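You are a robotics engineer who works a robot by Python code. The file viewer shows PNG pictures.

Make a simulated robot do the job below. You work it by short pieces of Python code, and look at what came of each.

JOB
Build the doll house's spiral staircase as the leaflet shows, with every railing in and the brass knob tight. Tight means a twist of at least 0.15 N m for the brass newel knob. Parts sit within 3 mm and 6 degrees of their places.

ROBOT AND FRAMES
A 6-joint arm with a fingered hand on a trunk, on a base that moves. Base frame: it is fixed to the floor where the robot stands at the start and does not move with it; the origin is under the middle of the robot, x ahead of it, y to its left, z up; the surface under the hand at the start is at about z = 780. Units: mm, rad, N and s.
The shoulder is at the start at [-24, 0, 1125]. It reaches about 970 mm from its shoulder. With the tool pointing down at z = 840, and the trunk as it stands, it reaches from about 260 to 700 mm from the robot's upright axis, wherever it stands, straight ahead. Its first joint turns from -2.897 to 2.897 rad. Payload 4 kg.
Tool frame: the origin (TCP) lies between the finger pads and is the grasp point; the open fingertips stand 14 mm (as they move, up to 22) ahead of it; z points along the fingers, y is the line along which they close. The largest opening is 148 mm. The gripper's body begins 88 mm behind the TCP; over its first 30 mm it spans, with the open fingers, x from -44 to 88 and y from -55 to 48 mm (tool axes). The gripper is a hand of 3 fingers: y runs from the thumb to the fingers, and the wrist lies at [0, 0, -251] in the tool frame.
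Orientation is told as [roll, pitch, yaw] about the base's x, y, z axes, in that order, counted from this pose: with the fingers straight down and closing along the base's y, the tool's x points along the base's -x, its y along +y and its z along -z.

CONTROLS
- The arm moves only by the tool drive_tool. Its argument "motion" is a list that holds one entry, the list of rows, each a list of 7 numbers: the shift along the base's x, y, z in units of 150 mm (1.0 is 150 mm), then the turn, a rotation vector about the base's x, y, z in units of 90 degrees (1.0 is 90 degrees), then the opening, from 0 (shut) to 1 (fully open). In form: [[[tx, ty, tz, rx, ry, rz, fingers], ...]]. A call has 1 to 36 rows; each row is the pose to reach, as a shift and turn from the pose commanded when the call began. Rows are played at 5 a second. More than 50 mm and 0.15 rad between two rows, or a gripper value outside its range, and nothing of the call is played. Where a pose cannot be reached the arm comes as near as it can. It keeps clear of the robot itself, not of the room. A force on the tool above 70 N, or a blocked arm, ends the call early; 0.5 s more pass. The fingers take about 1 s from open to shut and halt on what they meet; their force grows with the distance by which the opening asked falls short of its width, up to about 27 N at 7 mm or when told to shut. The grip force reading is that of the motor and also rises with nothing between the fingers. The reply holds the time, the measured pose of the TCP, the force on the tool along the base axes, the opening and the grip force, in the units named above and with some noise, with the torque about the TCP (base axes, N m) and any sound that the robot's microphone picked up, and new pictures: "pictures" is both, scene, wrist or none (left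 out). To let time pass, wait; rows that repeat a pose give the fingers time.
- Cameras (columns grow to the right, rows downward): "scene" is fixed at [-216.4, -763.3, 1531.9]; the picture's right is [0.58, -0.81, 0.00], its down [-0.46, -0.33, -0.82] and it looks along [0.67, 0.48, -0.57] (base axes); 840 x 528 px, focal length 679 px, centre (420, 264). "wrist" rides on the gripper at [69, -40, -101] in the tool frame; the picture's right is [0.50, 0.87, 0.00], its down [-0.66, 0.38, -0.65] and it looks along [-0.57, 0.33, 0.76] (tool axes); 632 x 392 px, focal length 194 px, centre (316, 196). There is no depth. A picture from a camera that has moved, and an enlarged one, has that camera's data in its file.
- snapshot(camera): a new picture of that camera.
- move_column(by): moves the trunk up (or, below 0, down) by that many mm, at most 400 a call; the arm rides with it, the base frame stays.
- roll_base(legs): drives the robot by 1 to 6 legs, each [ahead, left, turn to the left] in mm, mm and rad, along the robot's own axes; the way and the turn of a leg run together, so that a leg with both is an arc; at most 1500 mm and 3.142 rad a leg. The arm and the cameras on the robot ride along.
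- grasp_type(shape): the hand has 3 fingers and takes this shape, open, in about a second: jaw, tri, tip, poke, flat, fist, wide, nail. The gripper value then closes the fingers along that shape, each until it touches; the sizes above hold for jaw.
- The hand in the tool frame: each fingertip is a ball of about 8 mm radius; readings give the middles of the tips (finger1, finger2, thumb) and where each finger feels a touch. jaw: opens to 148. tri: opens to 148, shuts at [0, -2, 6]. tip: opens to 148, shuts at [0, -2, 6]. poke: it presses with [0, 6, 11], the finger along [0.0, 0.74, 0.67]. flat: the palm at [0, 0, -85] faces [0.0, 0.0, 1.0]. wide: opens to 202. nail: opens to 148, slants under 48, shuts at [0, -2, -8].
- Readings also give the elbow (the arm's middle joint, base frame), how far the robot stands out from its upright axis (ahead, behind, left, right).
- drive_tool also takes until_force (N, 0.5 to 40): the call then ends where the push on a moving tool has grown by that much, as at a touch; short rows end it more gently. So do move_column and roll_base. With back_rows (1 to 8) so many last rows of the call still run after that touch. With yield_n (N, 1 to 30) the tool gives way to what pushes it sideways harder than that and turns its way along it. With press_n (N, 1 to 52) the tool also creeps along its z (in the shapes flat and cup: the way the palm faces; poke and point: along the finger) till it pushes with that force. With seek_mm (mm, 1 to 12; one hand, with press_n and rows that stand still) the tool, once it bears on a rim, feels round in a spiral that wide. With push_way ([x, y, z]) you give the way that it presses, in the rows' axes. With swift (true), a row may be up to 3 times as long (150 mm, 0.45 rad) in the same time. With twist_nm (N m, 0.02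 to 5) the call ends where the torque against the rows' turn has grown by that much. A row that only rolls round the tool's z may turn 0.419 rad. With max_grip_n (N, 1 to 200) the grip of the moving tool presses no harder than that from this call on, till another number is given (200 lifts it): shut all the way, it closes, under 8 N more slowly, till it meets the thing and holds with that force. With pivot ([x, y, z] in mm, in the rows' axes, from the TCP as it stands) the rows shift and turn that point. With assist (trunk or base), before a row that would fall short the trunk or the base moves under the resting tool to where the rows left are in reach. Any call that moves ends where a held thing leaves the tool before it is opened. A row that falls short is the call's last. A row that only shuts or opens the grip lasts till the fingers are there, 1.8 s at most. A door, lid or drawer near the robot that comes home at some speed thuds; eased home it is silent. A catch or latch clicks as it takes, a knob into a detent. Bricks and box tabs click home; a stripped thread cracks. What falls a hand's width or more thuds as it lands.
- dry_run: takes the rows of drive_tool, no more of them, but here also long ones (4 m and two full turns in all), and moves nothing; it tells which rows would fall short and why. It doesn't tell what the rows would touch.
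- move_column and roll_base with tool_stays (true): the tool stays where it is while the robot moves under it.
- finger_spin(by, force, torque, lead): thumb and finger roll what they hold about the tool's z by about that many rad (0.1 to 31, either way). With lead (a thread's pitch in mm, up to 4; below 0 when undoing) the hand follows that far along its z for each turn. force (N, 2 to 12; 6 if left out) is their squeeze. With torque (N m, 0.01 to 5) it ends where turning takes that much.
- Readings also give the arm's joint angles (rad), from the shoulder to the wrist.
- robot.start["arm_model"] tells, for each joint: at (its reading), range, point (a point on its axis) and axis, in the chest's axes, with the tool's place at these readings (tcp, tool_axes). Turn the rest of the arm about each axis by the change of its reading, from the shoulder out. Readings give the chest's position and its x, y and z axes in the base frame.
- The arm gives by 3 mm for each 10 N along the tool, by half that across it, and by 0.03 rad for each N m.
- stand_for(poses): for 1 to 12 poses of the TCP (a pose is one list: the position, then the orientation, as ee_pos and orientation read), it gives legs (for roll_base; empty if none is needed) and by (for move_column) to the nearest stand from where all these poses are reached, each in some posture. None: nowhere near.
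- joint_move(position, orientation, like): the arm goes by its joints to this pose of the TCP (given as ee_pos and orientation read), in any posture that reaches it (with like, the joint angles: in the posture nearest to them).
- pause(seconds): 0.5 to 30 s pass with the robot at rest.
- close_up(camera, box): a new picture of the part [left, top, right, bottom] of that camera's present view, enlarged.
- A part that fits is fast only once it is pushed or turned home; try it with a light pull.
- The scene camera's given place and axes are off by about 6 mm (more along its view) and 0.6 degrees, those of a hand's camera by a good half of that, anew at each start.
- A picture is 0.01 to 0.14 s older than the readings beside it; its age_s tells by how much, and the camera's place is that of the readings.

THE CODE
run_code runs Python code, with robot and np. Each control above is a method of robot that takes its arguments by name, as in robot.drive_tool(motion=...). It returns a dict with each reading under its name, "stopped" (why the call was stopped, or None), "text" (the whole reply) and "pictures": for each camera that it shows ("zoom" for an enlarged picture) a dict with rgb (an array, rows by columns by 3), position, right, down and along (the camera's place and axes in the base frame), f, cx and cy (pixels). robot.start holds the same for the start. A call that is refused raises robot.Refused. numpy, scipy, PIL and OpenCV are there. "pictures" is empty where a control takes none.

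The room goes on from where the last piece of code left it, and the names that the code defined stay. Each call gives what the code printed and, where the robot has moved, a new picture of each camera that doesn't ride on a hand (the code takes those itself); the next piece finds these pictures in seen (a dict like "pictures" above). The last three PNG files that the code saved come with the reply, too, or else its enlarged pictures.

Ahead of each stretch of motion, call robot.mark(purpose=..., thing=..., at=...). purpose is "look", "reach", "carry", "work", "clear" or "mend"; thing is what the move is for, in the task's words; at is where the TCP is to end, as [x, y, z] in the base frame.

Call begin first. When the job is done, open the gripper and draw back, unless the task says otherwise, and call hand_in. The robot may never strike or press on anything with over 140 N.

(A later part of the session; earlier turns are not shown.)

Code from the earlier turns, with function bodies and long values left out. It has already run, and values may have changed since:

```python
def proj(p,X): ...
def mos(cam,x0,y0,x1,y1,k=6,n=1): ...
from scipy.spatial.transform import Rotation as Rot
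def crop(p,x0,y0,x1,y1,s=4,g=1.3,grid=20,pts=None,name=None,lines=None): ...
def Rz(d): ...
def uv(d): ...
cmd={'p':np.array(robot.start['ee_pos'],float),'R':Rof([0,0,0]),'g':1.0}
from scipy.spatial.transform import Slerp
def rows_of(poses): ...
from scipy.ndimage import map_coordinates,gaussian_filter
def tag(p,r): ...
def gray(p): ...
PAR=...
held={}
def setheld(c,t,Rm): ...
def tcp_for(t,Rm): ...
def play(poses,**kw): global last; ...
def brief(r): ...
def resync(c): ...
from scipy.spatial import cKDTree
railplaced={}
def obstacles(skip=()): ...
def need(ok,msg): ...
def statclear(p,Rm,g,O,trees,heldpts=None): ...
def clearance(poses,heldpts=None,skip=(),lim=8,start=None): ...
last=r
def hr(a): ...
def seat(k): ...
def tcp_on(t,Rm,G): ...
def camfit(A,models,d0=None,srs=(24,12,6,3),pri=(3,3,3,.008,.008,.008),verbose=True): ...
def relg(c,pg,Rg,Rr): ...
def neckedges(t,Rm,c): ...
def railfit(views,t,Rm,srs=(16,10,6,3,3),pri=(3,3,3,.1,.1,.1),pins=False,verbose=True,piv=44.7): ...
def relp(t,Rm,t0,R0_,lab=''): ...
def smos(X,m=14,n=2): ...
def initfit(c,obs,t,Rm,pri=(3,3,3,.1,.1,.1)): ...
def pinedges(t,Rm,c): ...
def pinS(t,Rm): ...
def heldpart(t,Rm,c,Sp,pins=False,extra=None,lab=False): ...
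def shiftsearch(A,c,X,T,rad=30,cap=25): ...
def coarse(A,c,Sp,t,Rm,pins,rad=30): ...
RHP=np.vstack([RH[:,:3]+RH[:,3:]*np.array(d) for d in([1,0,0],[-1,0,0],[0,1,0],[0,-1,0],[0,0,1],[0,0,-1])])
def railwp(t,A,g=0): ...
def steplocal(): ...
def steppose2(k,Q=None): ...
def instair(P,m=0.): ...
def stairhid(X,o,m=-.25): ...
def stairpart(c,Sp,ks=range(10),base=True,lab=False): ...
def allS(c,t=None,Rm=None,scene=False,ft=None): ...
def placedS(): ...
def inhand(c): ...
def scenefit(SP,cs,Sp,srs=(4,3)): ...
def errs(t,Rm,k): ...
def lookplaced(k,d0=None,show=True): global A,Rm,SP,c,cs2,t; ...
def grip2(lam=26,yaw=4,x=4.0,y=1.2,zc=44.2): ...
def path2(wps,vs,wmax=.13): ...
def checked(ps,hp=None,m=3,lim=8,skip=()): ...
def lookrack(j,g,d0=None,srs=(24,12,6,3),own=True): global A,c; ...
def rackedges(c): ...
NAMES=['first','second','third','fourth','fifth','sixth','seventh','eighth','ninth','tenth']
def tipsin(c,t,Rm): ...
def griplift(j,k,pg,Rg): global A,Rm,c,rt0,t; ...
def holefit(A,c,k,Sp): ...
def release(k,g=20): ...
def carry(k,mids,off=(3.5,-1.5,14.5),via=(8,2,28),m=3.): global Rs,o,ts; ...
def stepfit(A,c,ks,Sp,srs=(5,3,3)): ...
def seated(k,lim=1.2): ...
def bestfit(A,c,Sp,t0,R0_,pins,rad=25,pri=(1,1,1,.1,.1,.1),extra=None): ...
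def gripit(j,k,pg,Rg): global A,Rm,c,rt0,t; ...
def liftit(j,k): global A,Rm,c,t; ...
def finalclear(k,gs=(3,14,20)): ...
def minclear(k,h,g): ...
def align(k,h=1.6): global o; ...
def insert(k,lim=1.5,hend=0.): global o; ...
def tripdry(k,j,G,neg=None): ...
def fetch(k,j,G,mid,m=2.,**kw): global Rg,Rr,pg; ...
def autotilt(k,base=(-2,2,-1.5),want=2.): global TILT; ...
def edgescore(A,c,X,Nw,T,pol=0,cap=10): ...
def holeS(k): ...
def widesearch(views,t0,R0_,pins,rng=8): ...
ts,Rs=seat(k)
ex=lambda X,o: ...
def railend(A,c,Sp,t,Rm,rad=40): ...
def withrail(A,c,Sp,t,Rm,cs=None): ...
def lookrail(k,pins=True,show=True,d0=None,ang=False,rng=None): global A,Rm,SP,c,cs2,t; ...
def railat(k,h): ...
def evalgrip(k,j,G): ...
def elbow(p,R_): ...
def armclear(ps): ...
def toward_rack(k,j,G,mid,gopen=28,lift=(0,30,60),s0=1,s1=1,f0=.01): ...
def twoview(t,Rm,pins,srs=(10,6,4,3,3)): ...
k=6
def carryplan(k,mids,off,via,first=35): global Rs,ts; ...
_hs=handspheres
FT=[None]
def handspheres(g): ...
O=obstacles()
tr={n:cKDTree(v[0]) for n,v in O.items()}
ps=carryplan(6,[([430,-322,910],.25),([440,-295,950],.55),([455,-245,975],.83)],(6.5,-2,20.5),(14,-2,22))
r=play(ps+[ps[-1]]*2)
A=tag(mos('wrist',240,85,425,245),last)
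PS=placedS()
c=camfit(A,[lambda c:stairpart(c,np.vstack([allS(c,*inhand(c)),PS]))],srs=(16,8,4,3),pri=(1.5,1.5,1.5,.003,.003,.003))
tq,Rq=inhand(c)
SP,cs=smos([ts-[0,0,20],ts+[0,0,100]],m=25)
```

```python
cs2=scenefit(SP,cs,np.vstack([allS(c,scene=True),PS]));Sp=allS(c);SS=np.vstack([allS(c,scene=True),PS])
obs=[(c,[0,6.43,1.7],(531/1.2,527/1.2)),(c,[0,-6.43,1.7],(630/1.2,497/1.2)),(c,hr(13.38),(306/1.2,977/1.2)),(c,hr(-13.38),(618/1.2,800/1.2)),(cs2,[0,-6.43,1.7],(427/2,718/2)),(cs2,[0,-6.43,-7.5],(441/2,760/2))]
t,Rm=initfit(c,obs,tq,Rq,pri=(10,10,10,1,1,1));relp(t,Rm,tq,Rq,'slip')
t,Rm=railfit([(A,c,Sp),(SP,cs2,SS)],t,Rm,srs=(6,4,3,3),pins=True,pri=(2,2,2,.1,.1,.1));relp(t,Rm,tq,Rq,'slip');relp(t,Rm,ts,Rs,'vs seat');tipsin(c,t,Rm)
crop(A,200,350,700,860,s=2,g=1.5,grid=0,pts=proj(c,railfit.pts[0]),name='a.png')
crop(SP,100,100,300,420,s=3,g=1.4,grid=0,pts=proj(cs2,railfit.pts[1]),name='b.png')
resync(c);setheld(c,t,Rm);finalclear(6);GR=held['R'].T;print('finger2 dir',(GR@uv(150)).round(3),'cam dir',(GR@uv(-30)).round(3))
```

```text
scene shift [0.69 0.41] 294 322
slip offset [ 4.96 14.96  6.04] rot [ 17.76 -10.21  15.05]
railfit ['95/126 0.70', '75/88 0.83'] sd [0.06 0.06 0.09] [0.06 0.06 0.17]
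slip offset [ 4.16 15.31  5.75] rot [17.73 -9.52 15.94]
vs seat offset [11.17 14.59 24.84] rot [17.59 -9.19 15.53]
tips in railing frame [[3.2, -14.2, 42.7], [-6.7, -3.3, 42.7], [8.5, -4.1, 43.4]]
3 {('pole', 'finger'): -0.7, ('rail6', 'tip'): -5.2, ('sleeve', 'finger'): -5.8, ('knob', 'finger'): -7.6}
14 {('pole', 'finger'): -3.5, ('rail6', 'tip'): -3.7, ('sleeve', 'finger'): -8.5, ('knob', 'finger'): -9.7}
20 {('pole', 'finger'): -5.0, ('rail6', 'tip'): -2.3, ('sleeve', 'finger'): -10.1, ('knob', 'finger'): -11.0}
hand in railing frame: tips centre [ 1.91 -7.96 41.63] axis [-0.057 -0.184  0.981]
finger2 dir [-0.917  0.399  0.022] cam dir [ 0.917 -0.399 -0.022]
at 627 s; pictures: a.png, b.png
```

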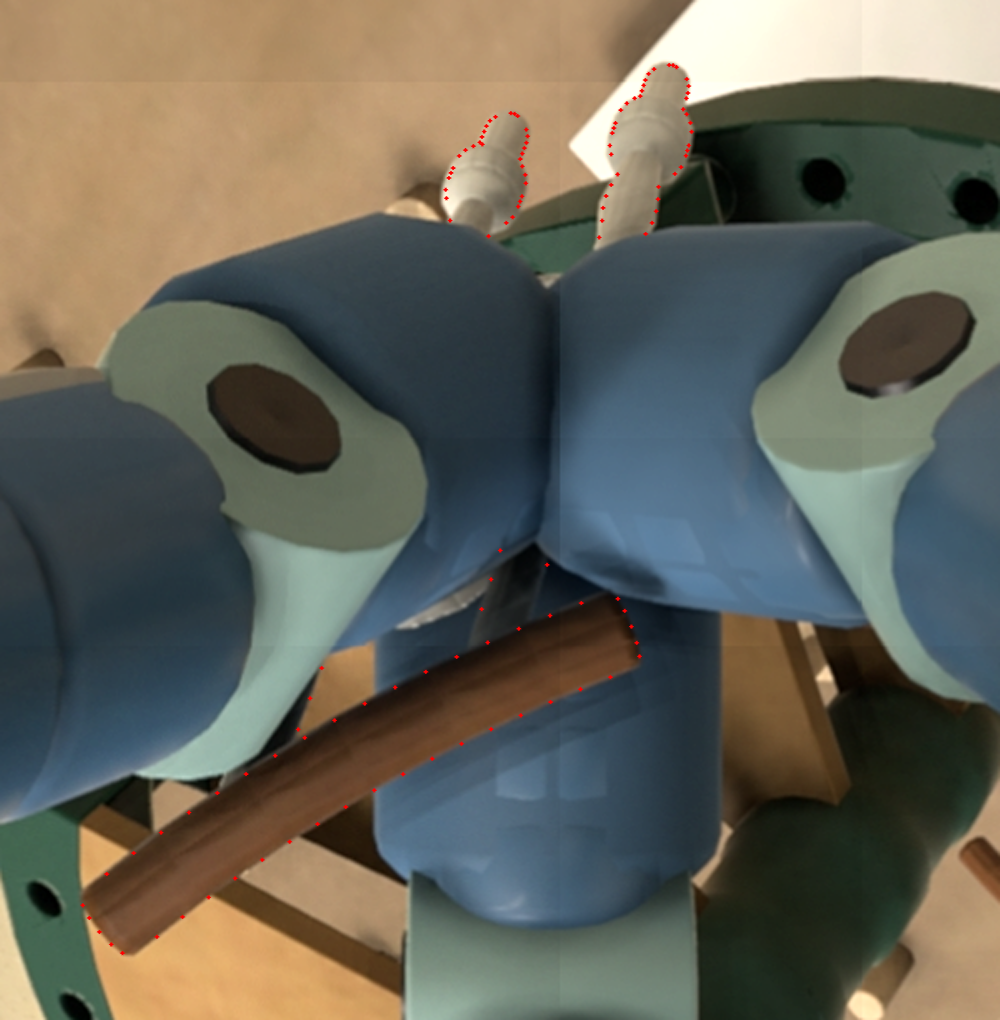

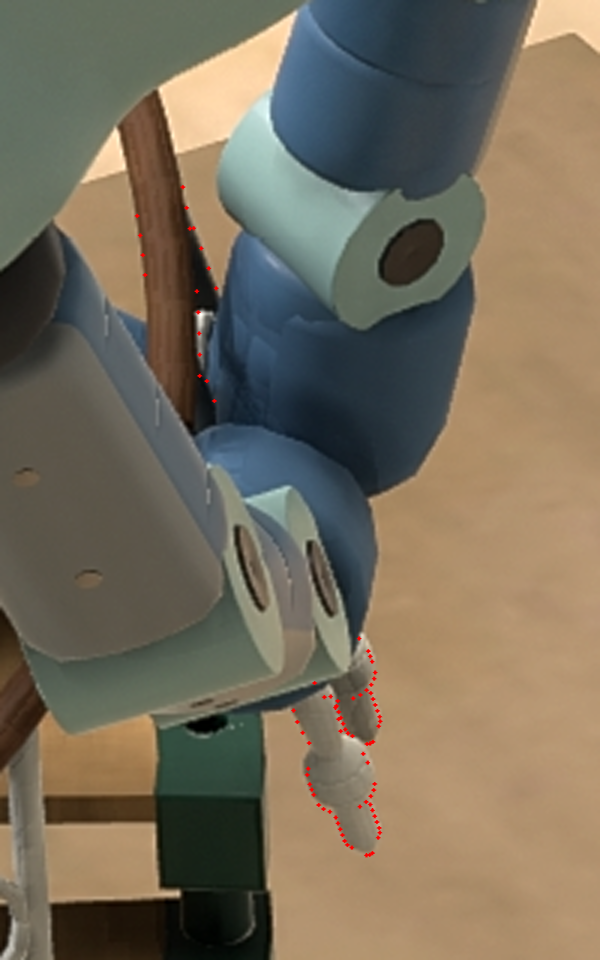

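```python
TILT=np.zeros(3);HOFF=np.zeros(3);FT[0]=last['fingertips'];finalclear(9)
ts,Rs=seat(9);hov=ts+Rs@[1,0,17];ph,Rh_=tcp_for(hov,Rs)
Sl=Slerp([0,1],Rot.from_matrix([cmd['R'],Rh_]));Ri=lambda f:Sl(f).as_matrix();print(np.degrees(Rot.from_matrix(Rh_@cmd['R'].T).magnitude()))
p0=cmd['p'].copy();R7=seat(6)[1]
wps=[(p0+R7@[8,2,16],Ri(.04),0),(np.array([484,-182,1050.]),Ri(.45),0),(ph+Rs@[8,-14,14],Ri(.92),0),(ph,Rh_,0)]
ps=path2(wps,[14,26,26,12],wmax=.12);print(len(ps),clearance(ps,RHP,lim=15),armclear(ps));print(np.round([q[0] for q in ps],0));print(robot.dry_run(motion=[rows_of(ps)])['text'].split('fingertips')[0])
O=obstacles();tr={n:cKDTree(v[0]) for n,v in O.items()};FT[0]=None
for G_ in(grip2(-28,1,3.3,1,44.2),grip2(-31,1,3.3,1,44.2)):
    for k_ in(9,6): print(k_+1,[[(n,round(v,1)) for n,v in statclear(*tcp_on(seat(k_)[0]+[0,0,h],seat(k_)[1],G_),g/148,O,tr).items() if v<7] for h,g in((10,2),(0,2),(0,20))])
FT[0]=last['fingertips']
```

```text
3 {('knob', 'finger'): 5.0}
14 {('knob', 'finger'): 2.3}
20 {('knob', 'finger'): 0.9}
hand in railing frame: tips centre [ 1.91 -7.96 41.63] axis [-0.057 -0.184  0.981]
77.09237975144212
15 {('step8', 'held'): (14.5, 0), ('rail6', 'tip'): (10.0, 0), ('knob', 'finger'): (8.1, 0), ('step10', 'held'): (9.8, 14)} (np.float64(154.8), 0)
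[[ 444. -202. 1009.]
 [ 449. -205. 1019.]
 [ 456. -203. 1028.]
 [ 465. -198. 1036.]
 [ 474. -192. 1042.]
 [ 481. -185. 1048.]
 [ 486. -179. 1052.]
 [ 490. -170. 1056.]
 [ 493. -160. 1060.]
 [ 496. -149. 1063.]
 [ 497. -139. 1065.]
 [ 498. -131. 1066.]
 [ 494. -125. 1061.]
 [ 488. -122. 1054.]
 [ 486. -120. 1052.]]
every row is in reach

10 [[], [], [(('knob', 'finger'), 4.4), (('knob', 'tip'), 6.7)]]
7 [[(('rail6', 'tip'), 1.1), (('knob', 'finger'), 4.5)], [(('rail6', 'tip'), 3.1)], [(('sleeve', 'finger'), 5.2), (('knob', 'finger'), 6.6)]]
10 [[], [], [(('knob', 'finger'), 4.8), (('knob', 'tip'), 7.0)]]
7 [[(('rail6', 'tip'), 1.0), (('knob', 'finger'), 6.7)], [(('rail6', 'tip'), 3.5)], [(('sleeve', 'finger'), 6.7)]]
at 627 s; pictures: scene
```

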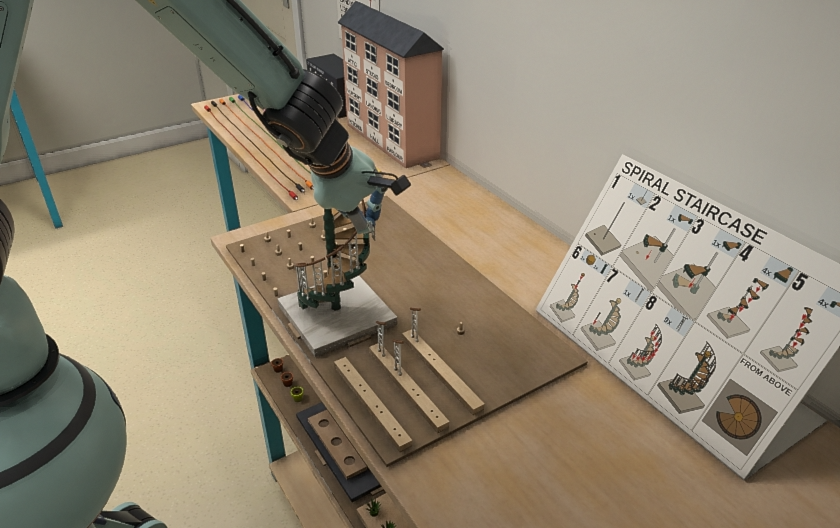

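```python
def railend(A,c,Sp,t,Rm,rad=40):
    im=gray(A);b=(im[...,0]-im[...,2])/(im.sum(2)+30);X,N,T,L=heldpart(t,Rm,c,Sp,False,lab=True);k=L=='rail'
    Ui=np.round(proj(c,X[k]-.45*N[k])).astype(int);Uo=np.round(proj(c,X[k]+.45*N[k])).astype(int);s=np.arange(-rad,rad+1);H,W=b.shape;sc=0
    y=(X[k]-t)@Rm[:,1];w=np.where(np.abs(y)>12.2,3,1)
    for ui,uo,w_ in zip(Ui,Uo,w): sc=sc+w_*np.clip(b[np.clip(ui[1]+s,0,H-1)[:,None],np.clip(ui[0]+s,0,W-1)[None]]-b[np.clip(uo[1]+s,0,H-1)[:,None],np.clip(uo[0]+s,0,W-1)[None]],-.1,.2)
    i=np.unravel_index(gaussian_filter(sc,1).argmax(),sc.shape);return np.array([s[i[1]],s[i[0]]],float),np.average(y,weights=w)
def withrail(A,c,Sp,t,Rm,cs=None):
    d,a=railend(A,c,Sp,t,Rm);print('handrail shift',d);obs=[(c,hr(a),proj(c,t+Rm@hr(a))+d)]
    for P in([0,6.43,-4],[0,-6.43,-4]):
        obs.append((c,P,proj(c,t+Rm@P)))
        if cs is not None: obs.append((cs,P,proj(cs,t+Rm@P)))
    return initfit(c,obs,t,Rm,pri=(1,1,1,.1,.1,.05))
robot.mark(purpose='mend',thing='seventh railing',at=[float(x) for x in tcp_for(ts,Rs)[0]])
r=play(ps+[ps[-1]]*2);print(brief(r),r['fingertips'],r.get('touch'),r['joint angles']);FT[0]=last['fingertips']
o=lookrail(9,ang=True);tipsin(c,t,Rm)
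crop(A,300,250,1000,950,s=1.5,g=1.4,grid=100,pts=proj(c,railfit.pts[0]),name='b.png');
```

```text
t=630.6 ee_pos=[484.6, -121.0, 1052.2] force=[-1.0, -0.2, -0.4] mean force=[0.07, -0.21, -0.49] torque=[0.02, -0.01, 0.0] grip_width=3.7 gripper_force=4.1 [[4.6, 2.4, 5.3], [-8.0, 3.8, 5.3], [0.7, -7.8, 5.4]] [[-1.9, -0.2, 5.0], [-4.2, 0.5, 4.8], [-2.0, -1.7, 3.9]] [0.335, 0.394, 0.0, 1.557, 0.244, 1.155, 1.689]
camfit 378/517 rms 0.75 d [-0.17  0.33 -1.66] [-0.01  0.   -0.38] sd [0.07 0.04 0.1 ]
stepfit 377 508 d [-0.11  0.37 -1.47] angles {10: np.float64(383.68)} change [0.1]
scene shift [-0.22 -0.69] 315 323
search [[48.5, 5.9, -2.0, -1.0], [47.6, 5.5, -2.4, 0.0], [46.9, 4.9, -3.4, 1.0]]
handrail shift [-11.  11.]
railfit ['96/121 0.67'] sd [0.21 0.18 0.25] [0.13 0.12 0.2 ]
wrist only: pin tips vs holes a,b [2.58 4.77 7.41] [1.87 4.72 8.33] rot [ 4.18 -2.88  3.09]
holes vs model [-0.14 -0.01  0.14] 60
railfit ['100/122 0.76', '80/89 0.68'] sd [0.06 0.05 0.07] [0.07 0.06 0.19]
both: pin tips vs holes a,b [2.63 4.77 7.7 ] [1.96 4.72 8.68] rot [ 4.43 -2.7   2.92]
slip offset [2.03 3.95 0.46] rot [ 4.4  -2.57  2.95]
tips in railing frame [[1.7, -14.0, 42.1], [-6.4, -4.2, 43.0], [8.1, -5.1, 43.1]]
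at 631 s; pictures: scene, a.png, b.png
```

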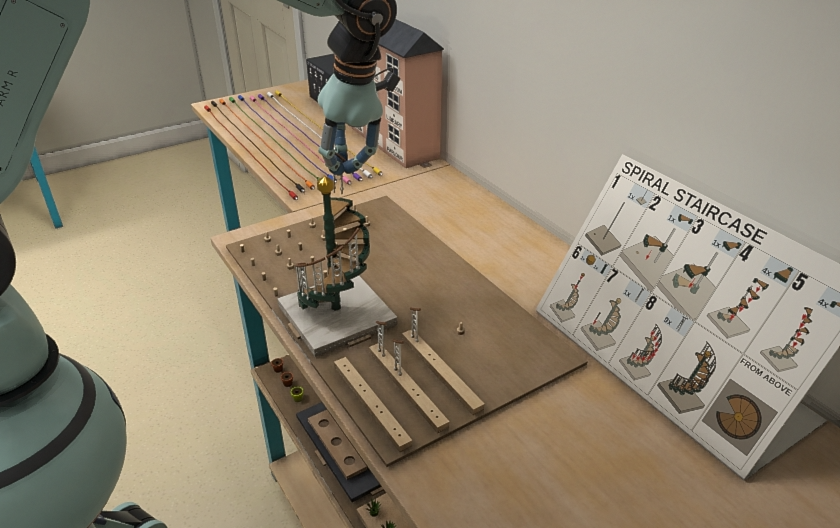

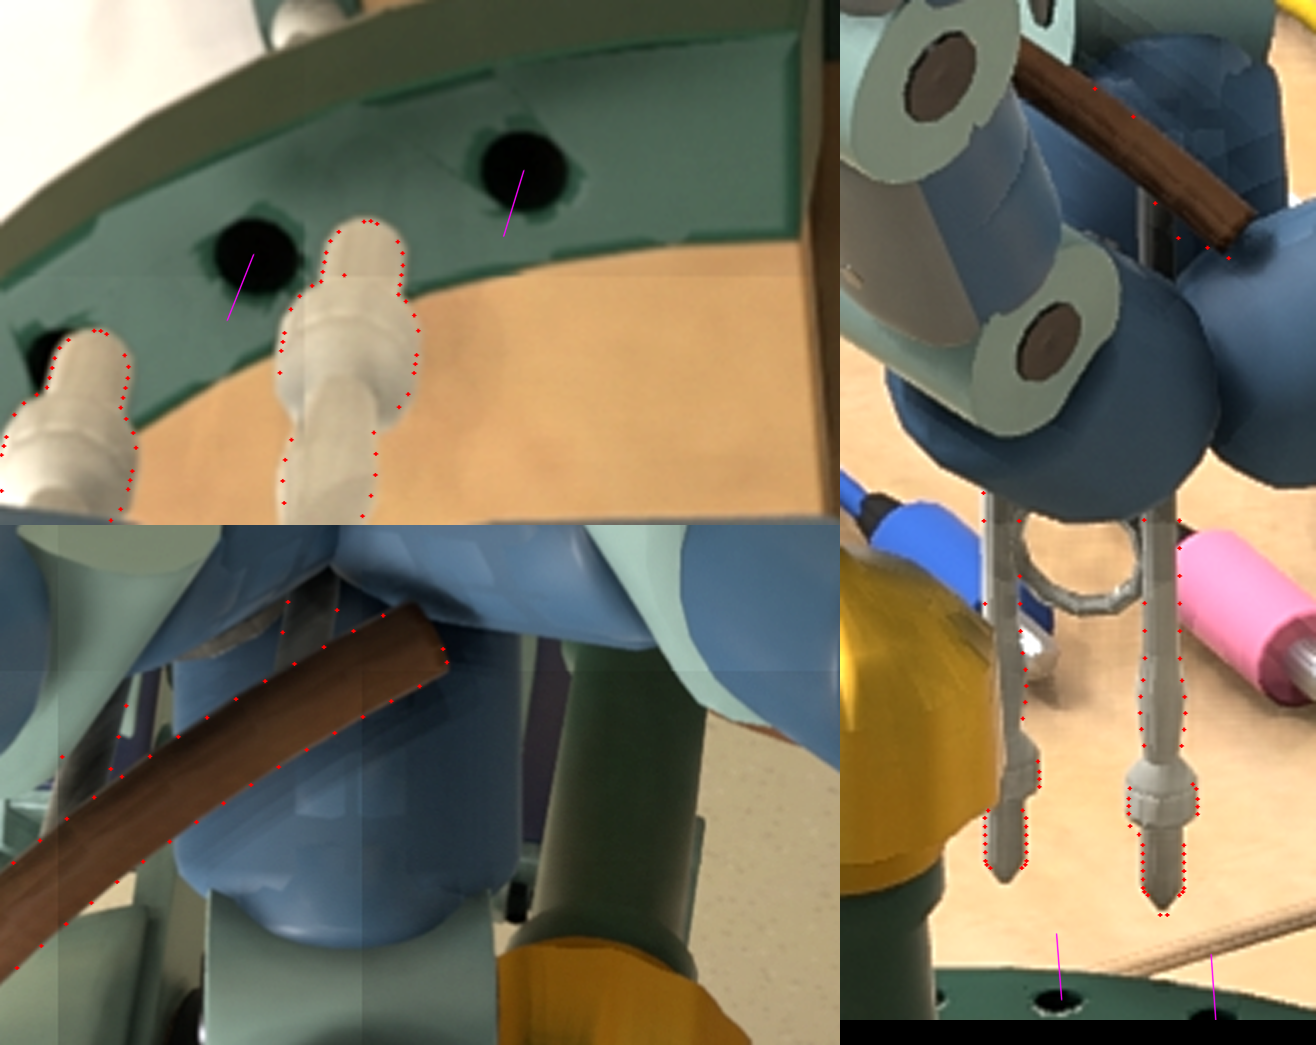

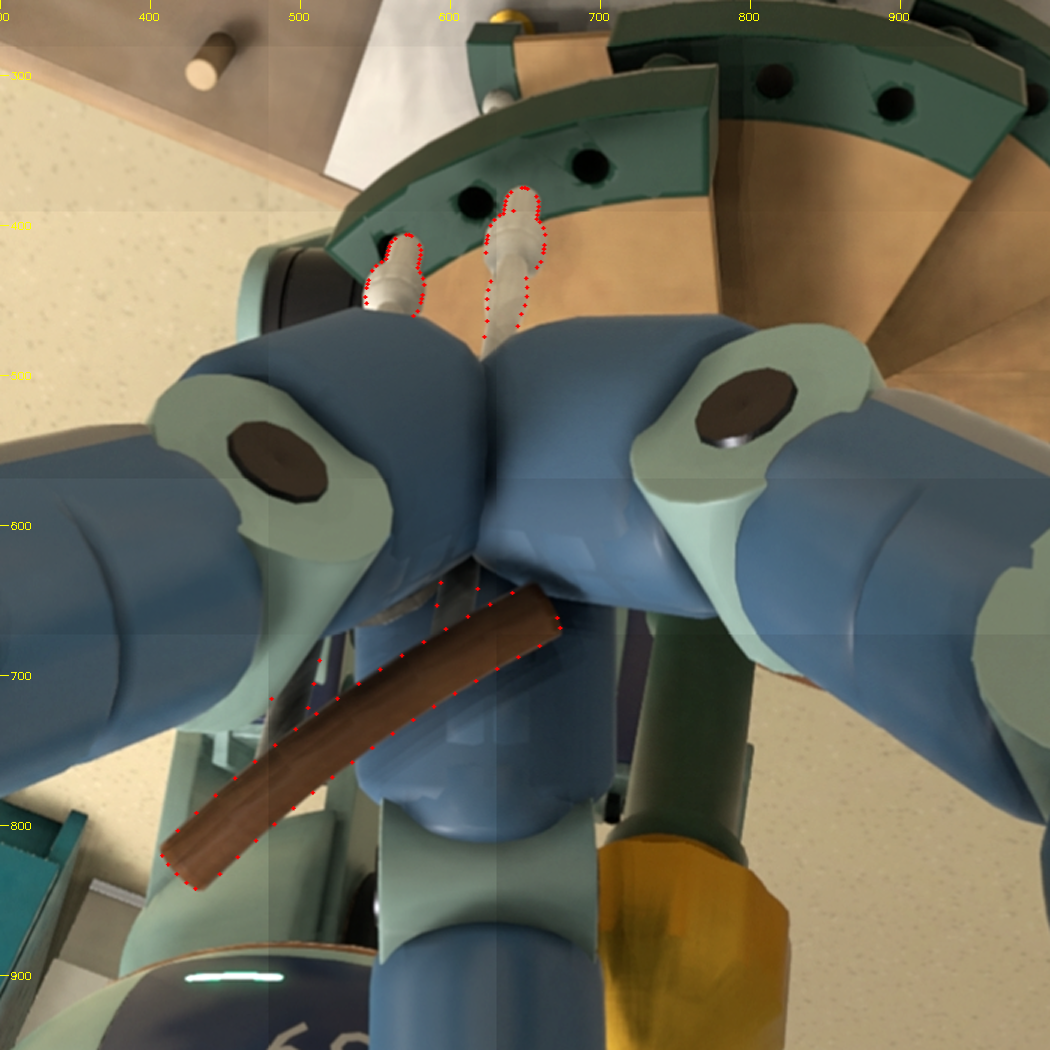

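```python
k=9;autotilt(9,base=(0,2,0),want=2.5);HOFF=np.array([-.3,-.4,0]);align(9)
```

```text
TILT [0. 0. 0.] clear 4.2
4 {('step10', 'held'): (4.2, 3)}
t=631.6 ee_pos=[484.5, -120.8, 1046.3] force=[0.7, -0.8, 0.5] torque=[-0.01, 0.01, -0.03] grip_width=3.7 gripper_force=3.7
camfit 400/526 rms 0.80 d [ 0.61 -0.41 -1.51] [-0.08 -0.07 -0.22] sd [0.06 0.04 0.1 ]
scene shift [-0.2  -0.68] 312 321
search [[71.6, 0.7, 0.3, -1.0], [68.8, 0.3, 0.0, -1.0], [68.7, -0.3, -0.7, 1.0]]
handrail shift [-3.  9.]
railfit ['97/121 0.74'] sd [0.23 0.21 0.28] [0.14 0.13 0.21]
wrist only: pin tips vs holes a,b [ 0.99 -0.28  1.12] [ 0.99 -0.28  1.07] rot [-0.21 -0.57 -0.01]
holes vs model [-0.17  0.04  0.14] 31
railfit ['98/121 0.73', '112/125 0.66'] sd [0.03 0.04 0.04] [0.05 0.05 0.19]
both: pin tips vs holes a,b [ 1.13 -0.36  1.6 ] [ 1.18 -0.36  1.62] rot [ 0.11 -0.31 -0.21]
slip offset [0.25 0.   0.27] rot [ 0.15 -0.06  0.01]
at 632 s; pictures: scene, a.png
```

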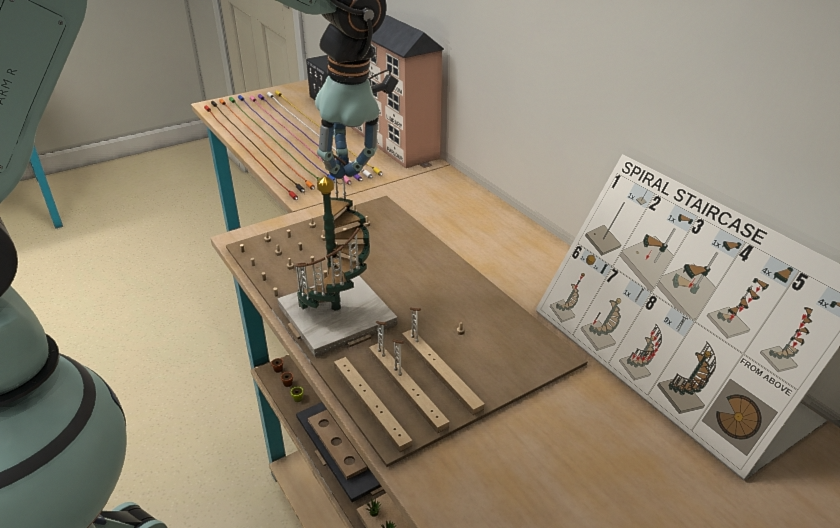

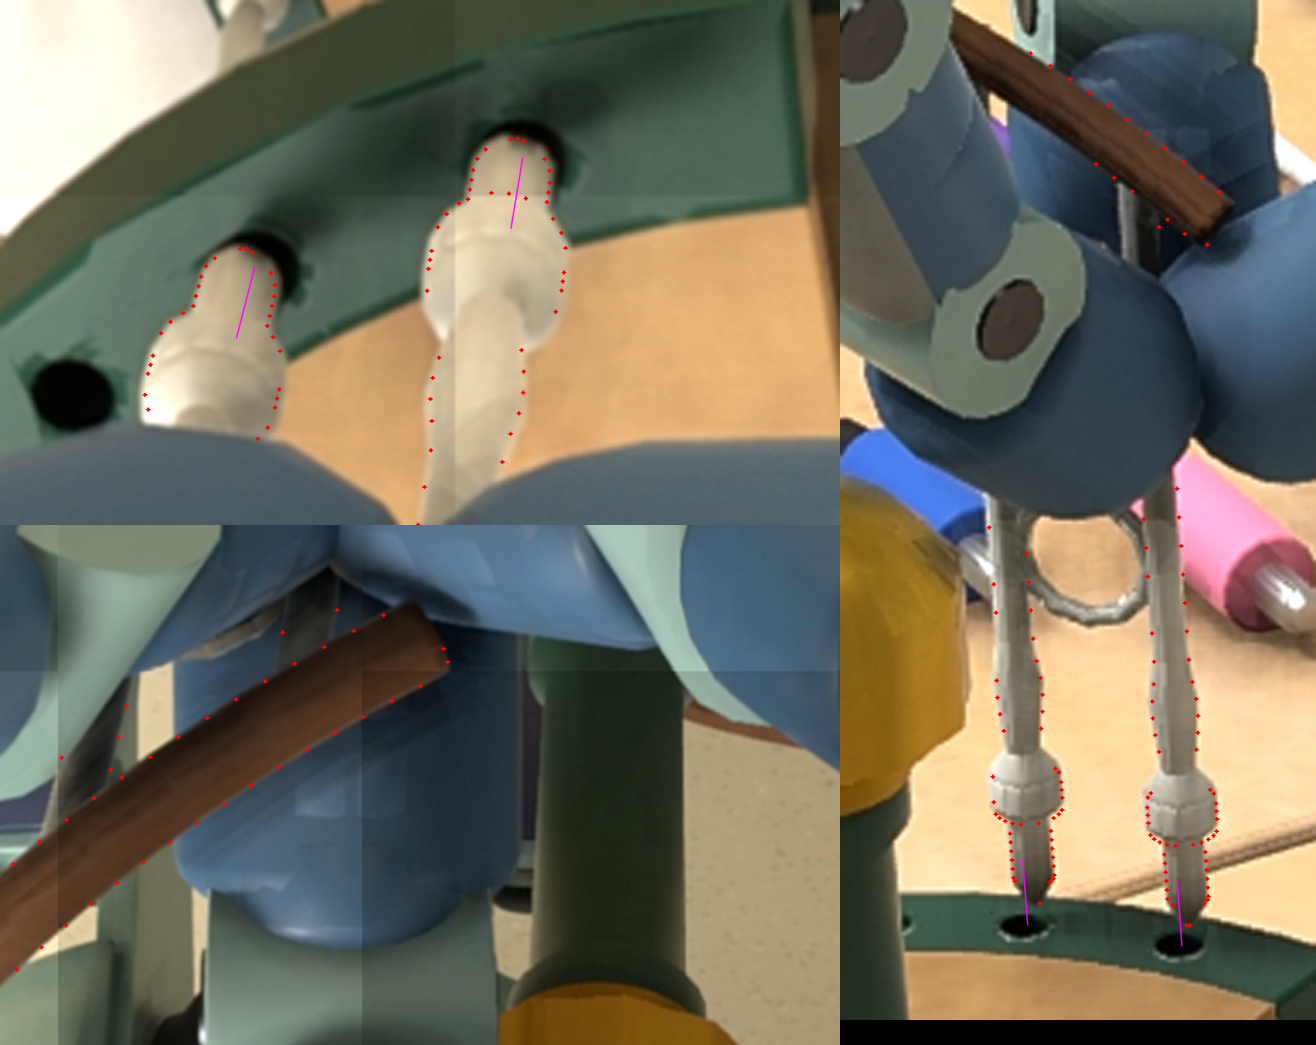

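```python
HOFF=np.array([-.15,0,0]);NAMES_=list(NAMES);NAMES[9]='seventh';insert(9,lim=1.5,hend=.3)
```

```text
{}
t=633.8 ee_pos=[484.4, -119.8, 1036.9] force=[0.0, 0.3, -0.5] torque=[-0.03, 0.01, 0.01] grip_width=4.0 gripper_force=4.1 [[5.4, 1.7, 4.0], [-8.6, 3.6, 5.6], [0.7, -7.8, 5.4]] [[-0.9, -0.6, 5.3], [-4.9, 0.0, 5.1], [-2.2, -1.7, 5.1]]
camfit 345/474 rms 0.76 d [-0.62 -1.47 -1.67] [-0.05  0.   -0.26] sd [0.06 0.04 0.1 ]
scene shift [-0.06 -0.46] 269 276
search [[64.4, 0.3, -0.3, 1.0], [64.1, 0.0, 0.0, 1.0], [62.8, 0.3, 0.3, 1.0]]
handrail shift [  1. -10.]
railfit ['85/102 0.68'] sd [0.13 0.1  0.18] [0.08 0.08 0.2 ]
wrist only: pin tips vs holes a,b [-0.77 -0.   -7.61] [-0.5  -0.01 -7.51] rot [ 0.44  0.7  -1.2 ]
railfit ['83/100 0.64', '75/94 0.71'] sd [0.03 0.03 0.05] [0.06 0.05 0.19]
both: pin tips vs holes a,b [-0.77  0.2  -7.67] [-0.46  0.2  -7.55] rot [ 0.55  0.64 -1.36]
slip offset [0.13 0.09 0.34] rot [ 0.48  0.34 -1.1 ]
vs seat offset [-0.52  0.12  0.79] rot [ 0.55  0.64 -1.36]
at 634 s; pictures: scene, a.png
```

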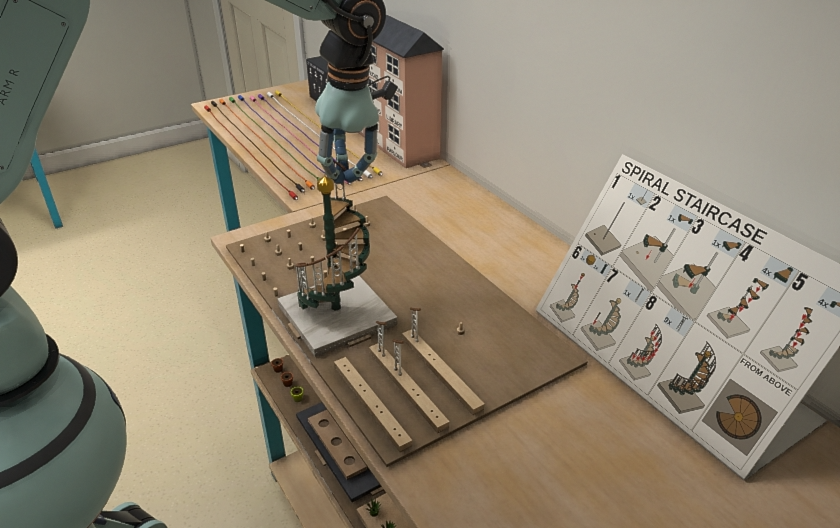

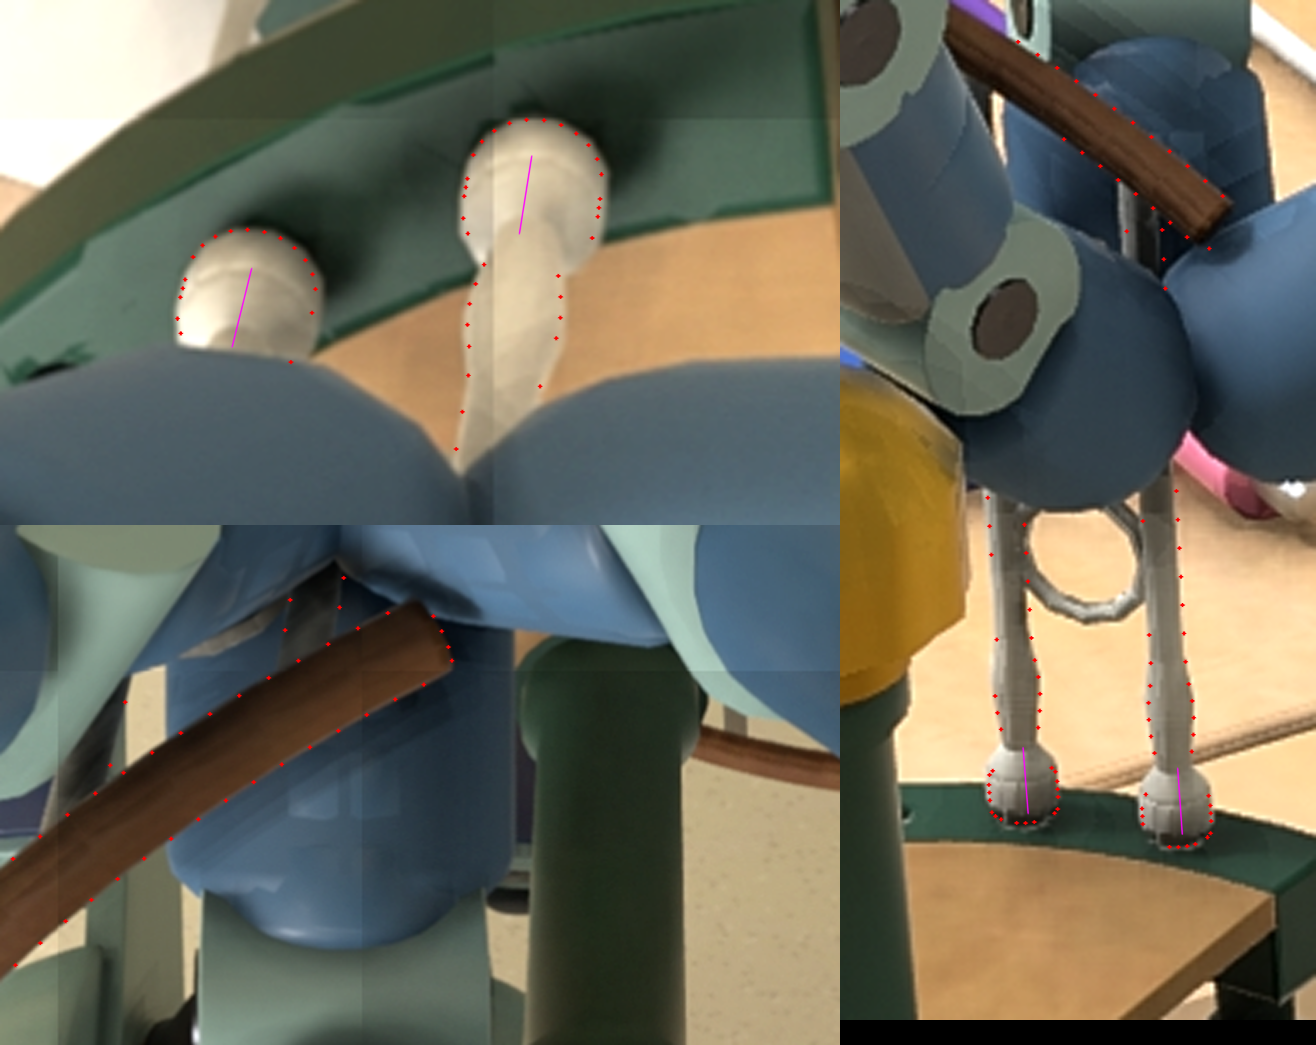

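```python
resync(c);FT[0]=None;NAMES=list(NAMES_);railplaced[9]=seat(9)
Gcw=grip2(-30,1.5,3.3,2.0,44.2);pg,Rg=tcp_on(*seat(9),Gcw);Rr=seat(9)[1]
p0=cmd['p'].copy();R0_=cmd['R'].copy();Sl=Slerp([0,1],Rot.from_matrix([R0_,Rg]));tc0=p0+R0_@[0,0,6];tc1=pg+Rg@[0,0,6]
ps=[(p0,R0_,9/148),(p0,R0_,15/148)]
for f in(.06,.2,.38,.57,.75,.9,.98,1):
    R_=Sl(f).as_matrix();ps.append((tc0+f*(tc1-tc0)-R_@[0,0,6],R_,min(20,17+12*f)/148))
O=obstacles();tr={n:cKDTree(v[0]) for n,v in O.items()}
for q in ps: print({n:round(v,1) for n,v in statclear(*q,O,tr).items() if v<6})
print(np.degrees(Rot.from_matrix(Rg@R0_.T).magnitude()),robot.dry_run(motion=[rows_of(ps)])['text'].split('fingertips')[0])
```

```text
{('rail10', 'tip'): 0.8, ('knob', 'finger'): 5.5}
{('rail10', 'tip'): 3.7, ('knob', 'finger'): 4.2}
{('rail10', 'tip'): 4.4, ('knob', 'finger'): 3.2}
{('rail10', 'tip'): 4.2, ('knob', 'finger'): 2.0, ('knob', 'tip'): 5.0}
{('rail10', 'tip'): 3.8, ('knob', 'finger'): 1.3, ('knob', 'tip'): 4.3}
{('rail10', 'tip'): 3.6, ('knob', 'finger'): 1.4, ('knob', 'tip'): 4.4}
{('rail10', 'tip'): 3.4, ('knob', 'finger'): 2.3, ('knob', 'tip'): 5.1}
{('rail10', 'tip'): 3.0, ('knob', 'finger'): 3.5, ('knob', 'tip'): 6.0}
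{('rail10', 'tip'): 3.0, ('knob', 'finger'): 4.2}
{('rail10', 'tip'): 3.0, ('knob', 'finger'): 4.4}
36.90104661494744 every row is in reach
at 634 s; pictures: scene
```

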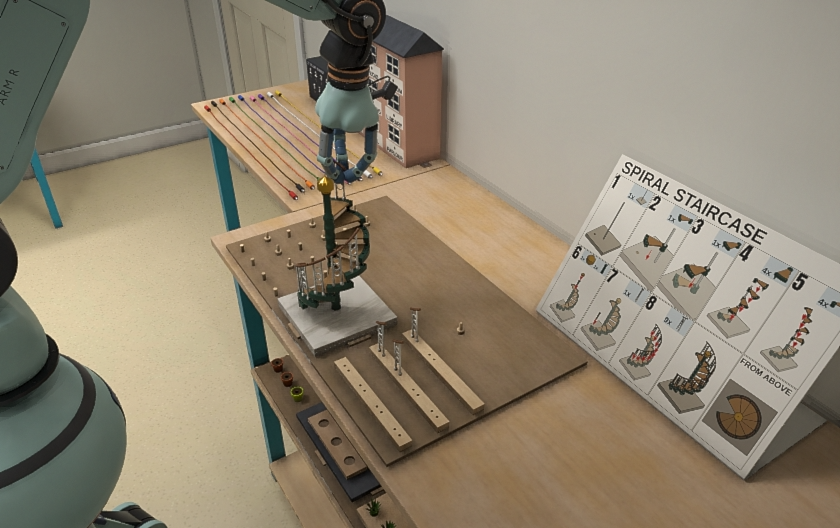

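```python
ps=[(p0,R0_,9/148),(p0,R0_,15/148)]
for f in(.06,.2,.38,.57,.75,.9,.98,1):
    b=np.sin(np.pi*f**.85);R_=Rot.from_rotvec(np.radians(6*b)*Rr[:,1]).as_matrix()@Sl(f).as_matrix();ps.append((tc0+f*(tc1-tc0)+.5*b*Rr[:,0]-R_@[0,0,6],R_,min(20,17+12*f)/148))
print([round(min(statclear(*q,O,tr).values()),1) for q in ps]);need(min(min(statclear(*q,O,tr).values()) for q in ps[1:])>2.3,'clearance')
robot.mark(purpose='mend',thing='seventh railing',at=[float(x) for x in pg])
r=play(ps+[ps[-1]]*2);print(brief(r),r['fingertips'],r.get('touch'))
lookplaced(9,d0=c['d']);tipsin(c,t,Rm);relg(c,pg,Rg,Rr);crop(A,300,250,1000,950,s=1.5,g=1.4,grid=100,pts=proj(c,railfit.pts[0]),name='b.png');
```

```text
[0.8, 3.7, 4.5, 4.8, 4.8, 4.4, 3.3, 2.9, 3.0, 3.0]
t=637.4 ee_pos=[483.6, -111.1, 1037.4] force=[0.0, -0.1, -0.6] mean force=[0.5, -0.39, 0.49] torque=[-0.01, -0.02, 0.01] grip_width=20.8 gripper_force=0.0 [[14.9, 9.0, 6.8], [-15.3, 9.4, 6.3], [-0.1, -18.0, 5.5]] None
camfit 169/212 rms 0.66 d [-1.04 -0.19 -0.21] [-0.21 -0.24 -0.33] sd [0.15 0.05 0.22]
scene shift [-0.04 -0.73] 266 272
coarse [-2.  0.] [ 2. -3.]
railfit ['81/94 0.66', '75/88 0.69'] sd [0.07 0.05 0.06] [0.06 0.08 0.23]
vs seat offset [-0.13 -0.01 -0.4 ] rot [0.05 0.25 0.08]
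tips in railing frame [[11.6, -9.2, 37.1], [-15.1, 2.7, 44.6], [11.2, 17.1, 53.5]]
rel. to grip pose [-0.45  1.44  0.67] [-0.35 -0.35  0.2 ]
at 637 s; pictures: scene, a.png, b.png
```

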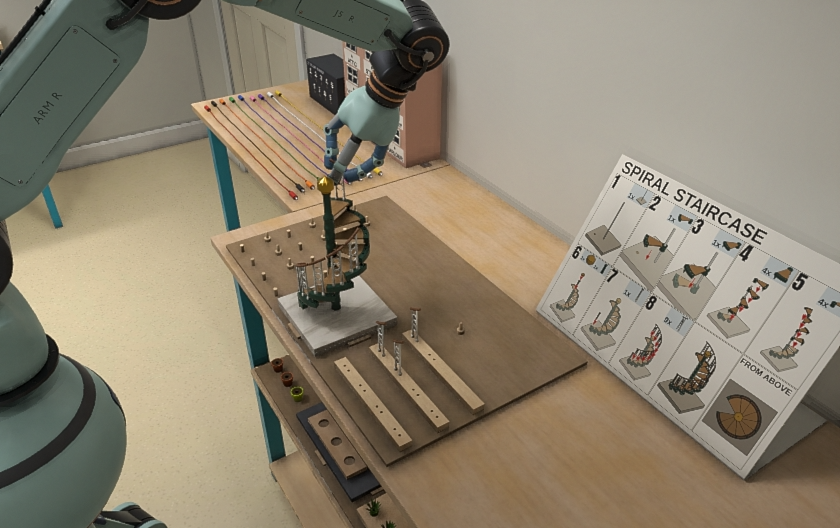

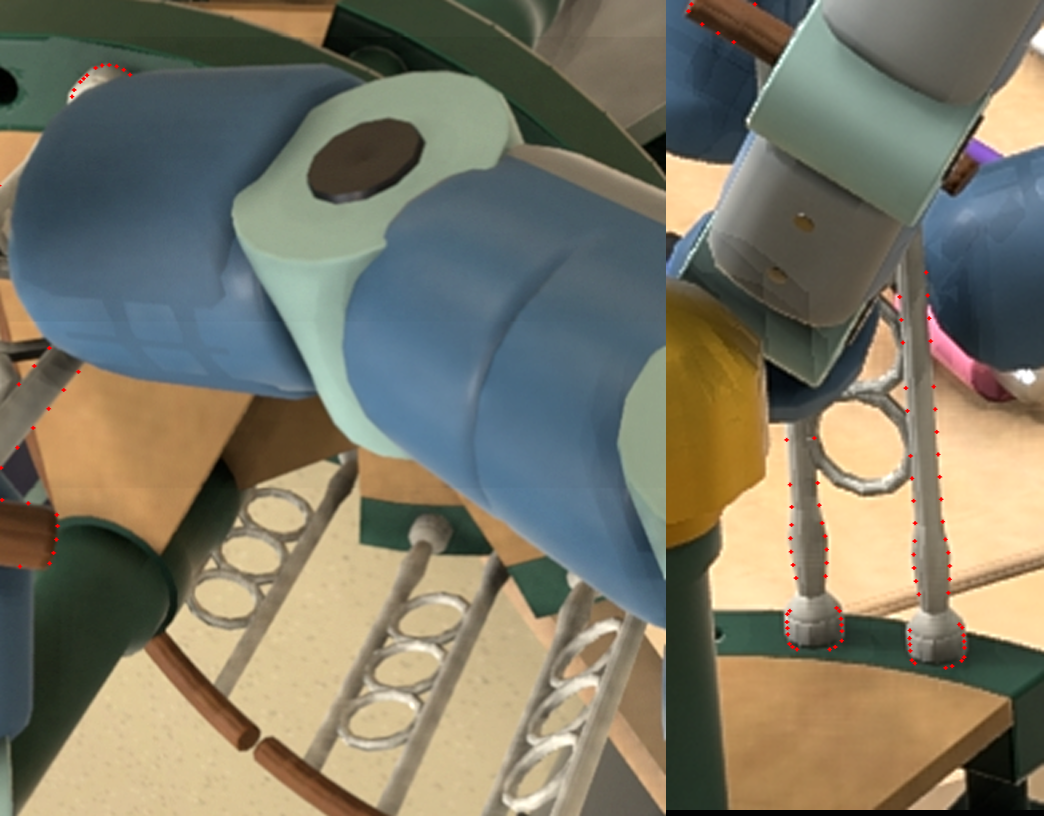

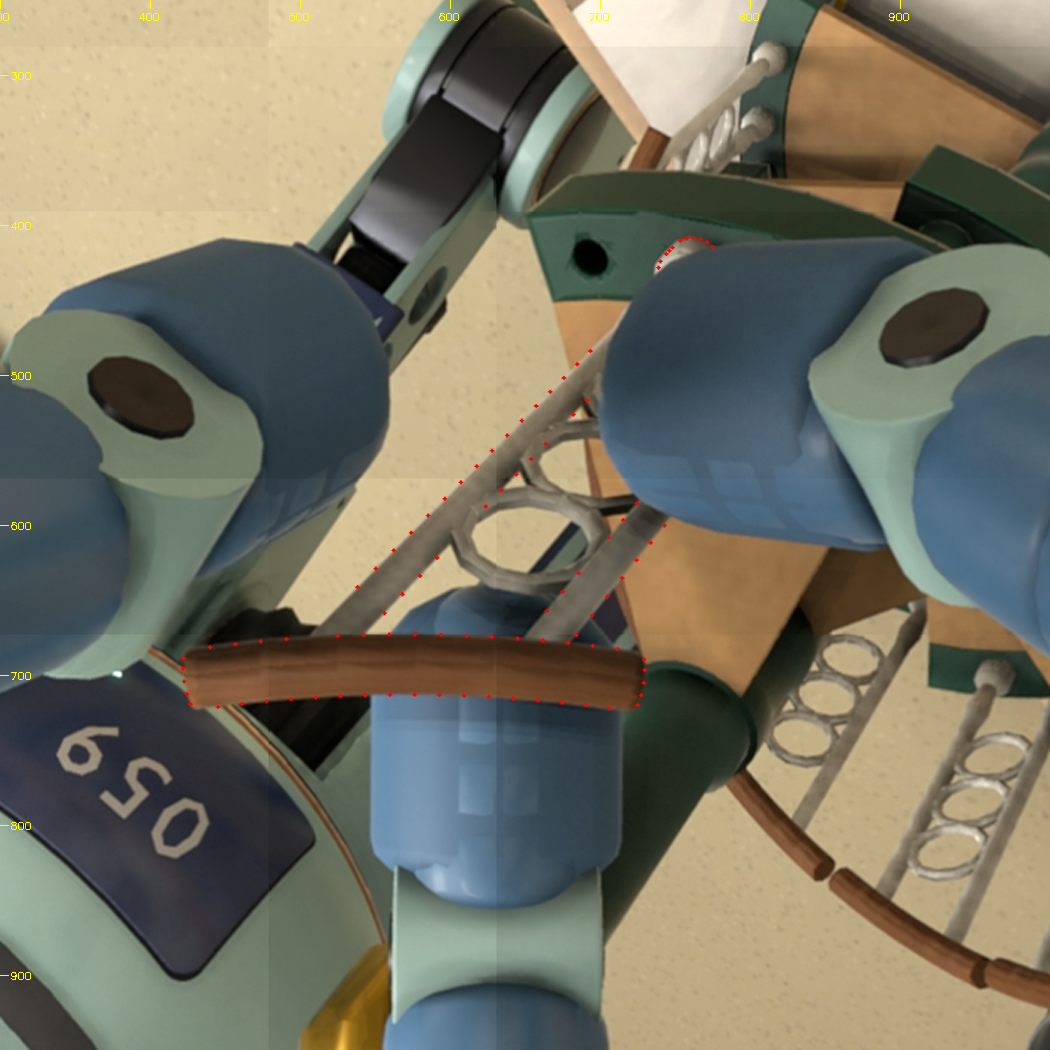

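```python
resync(c);rt0=(t.copy(),Rm.copy());railplaced.pop(9)
r=play([(pg,Rg,g/148) for g in(18,10,0,0,0)],max_grip_n=4);print(brief(r),r['fingertips'],r.get('touch'))
setheld(dict(tp=pg,tR=Rg),rt0[0]+[0,0,1.2],rt0[1]);FT[0]=last['fingertips']
o=lookrail(9,pins=False,d0=c['d'],rng=4);relp(t,Rm,*rt0,'in holes');tipsin(c,t,Rm);relg(c,pg,Rg,Rr)
crop(A,300,250,1000,950,s=1.5,g=1.4,grid=100,pts=proj(c,railfit.pts[0]),name='b.png');
```

```text
t=639.4 ee_pos=[484.4, -111.7, 1037.7] force=[0.1, 0.9, -0.3] mean force=[-0.16, -0.09, 0.12] torque=[0.03, 0.01, -0.02] grip_width=8.1 gripper_force=4.2 [[7.0, 3.0, 3.8], [-8.0, 5.8, 4.5], [-0.6, -10.4, 5.4]] [[2.7, 6.1, 3.5], [-2.9, 2.5, 5.4], [-4.0, -6.3, 4.2]]
camfit 218/276 rms 0.71 d [-0.76 -1.11 -0.7 ] [-0.1  -0.12 -0.36] sd [0.11 0.04 0.16]
scene shift [-0.08 -0.71] 269 273
search [[48.2, 0.6, -0.4, -1.0], [48.1, 0.3, -0.4, -1.0], [47.9, 0.3, -0.0, -1.0]]
handrail shift [ 7. -4.]
railfit ['72/81 0.56'] sd [0.25 0.12 0.3 ] [0.07 0.13 0.26]
wrist only: pin tips vs holes a,b [-0.37  0.06 -8.35] [ 0.09  0.05 -8.09] rot [ 1.18  1.1  -2.02]
railfit ['71/81 0.55', '77/96 0.68'] sd [0.06 0.04 0.07] [0.06 0.07 0.23]
both: pin tips vs holes a,b [-0.37  0.09 -8.4 ] [ 0.06  0.08 -8.14] rot [ 1.16  1.04 -1.93]
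slip offset [ 0.21  0.21 -1.16] rot [ 1.03  0.69 -1.98]
in holes offset [ 0.12 -0.08  0.53] rot [ 1.11  0.78 -2.01]
tips in railing frame [[7.4, -3.4, 43.6], [-7.3, 0.5, 45.2], [6.5, 10.9, 49.7]]
rel. to grip pose [-0.   -0.36  0.49] [ 0.08  0.09 -0.03]
at 639 s; pictures: scene, a.png, b.png
```

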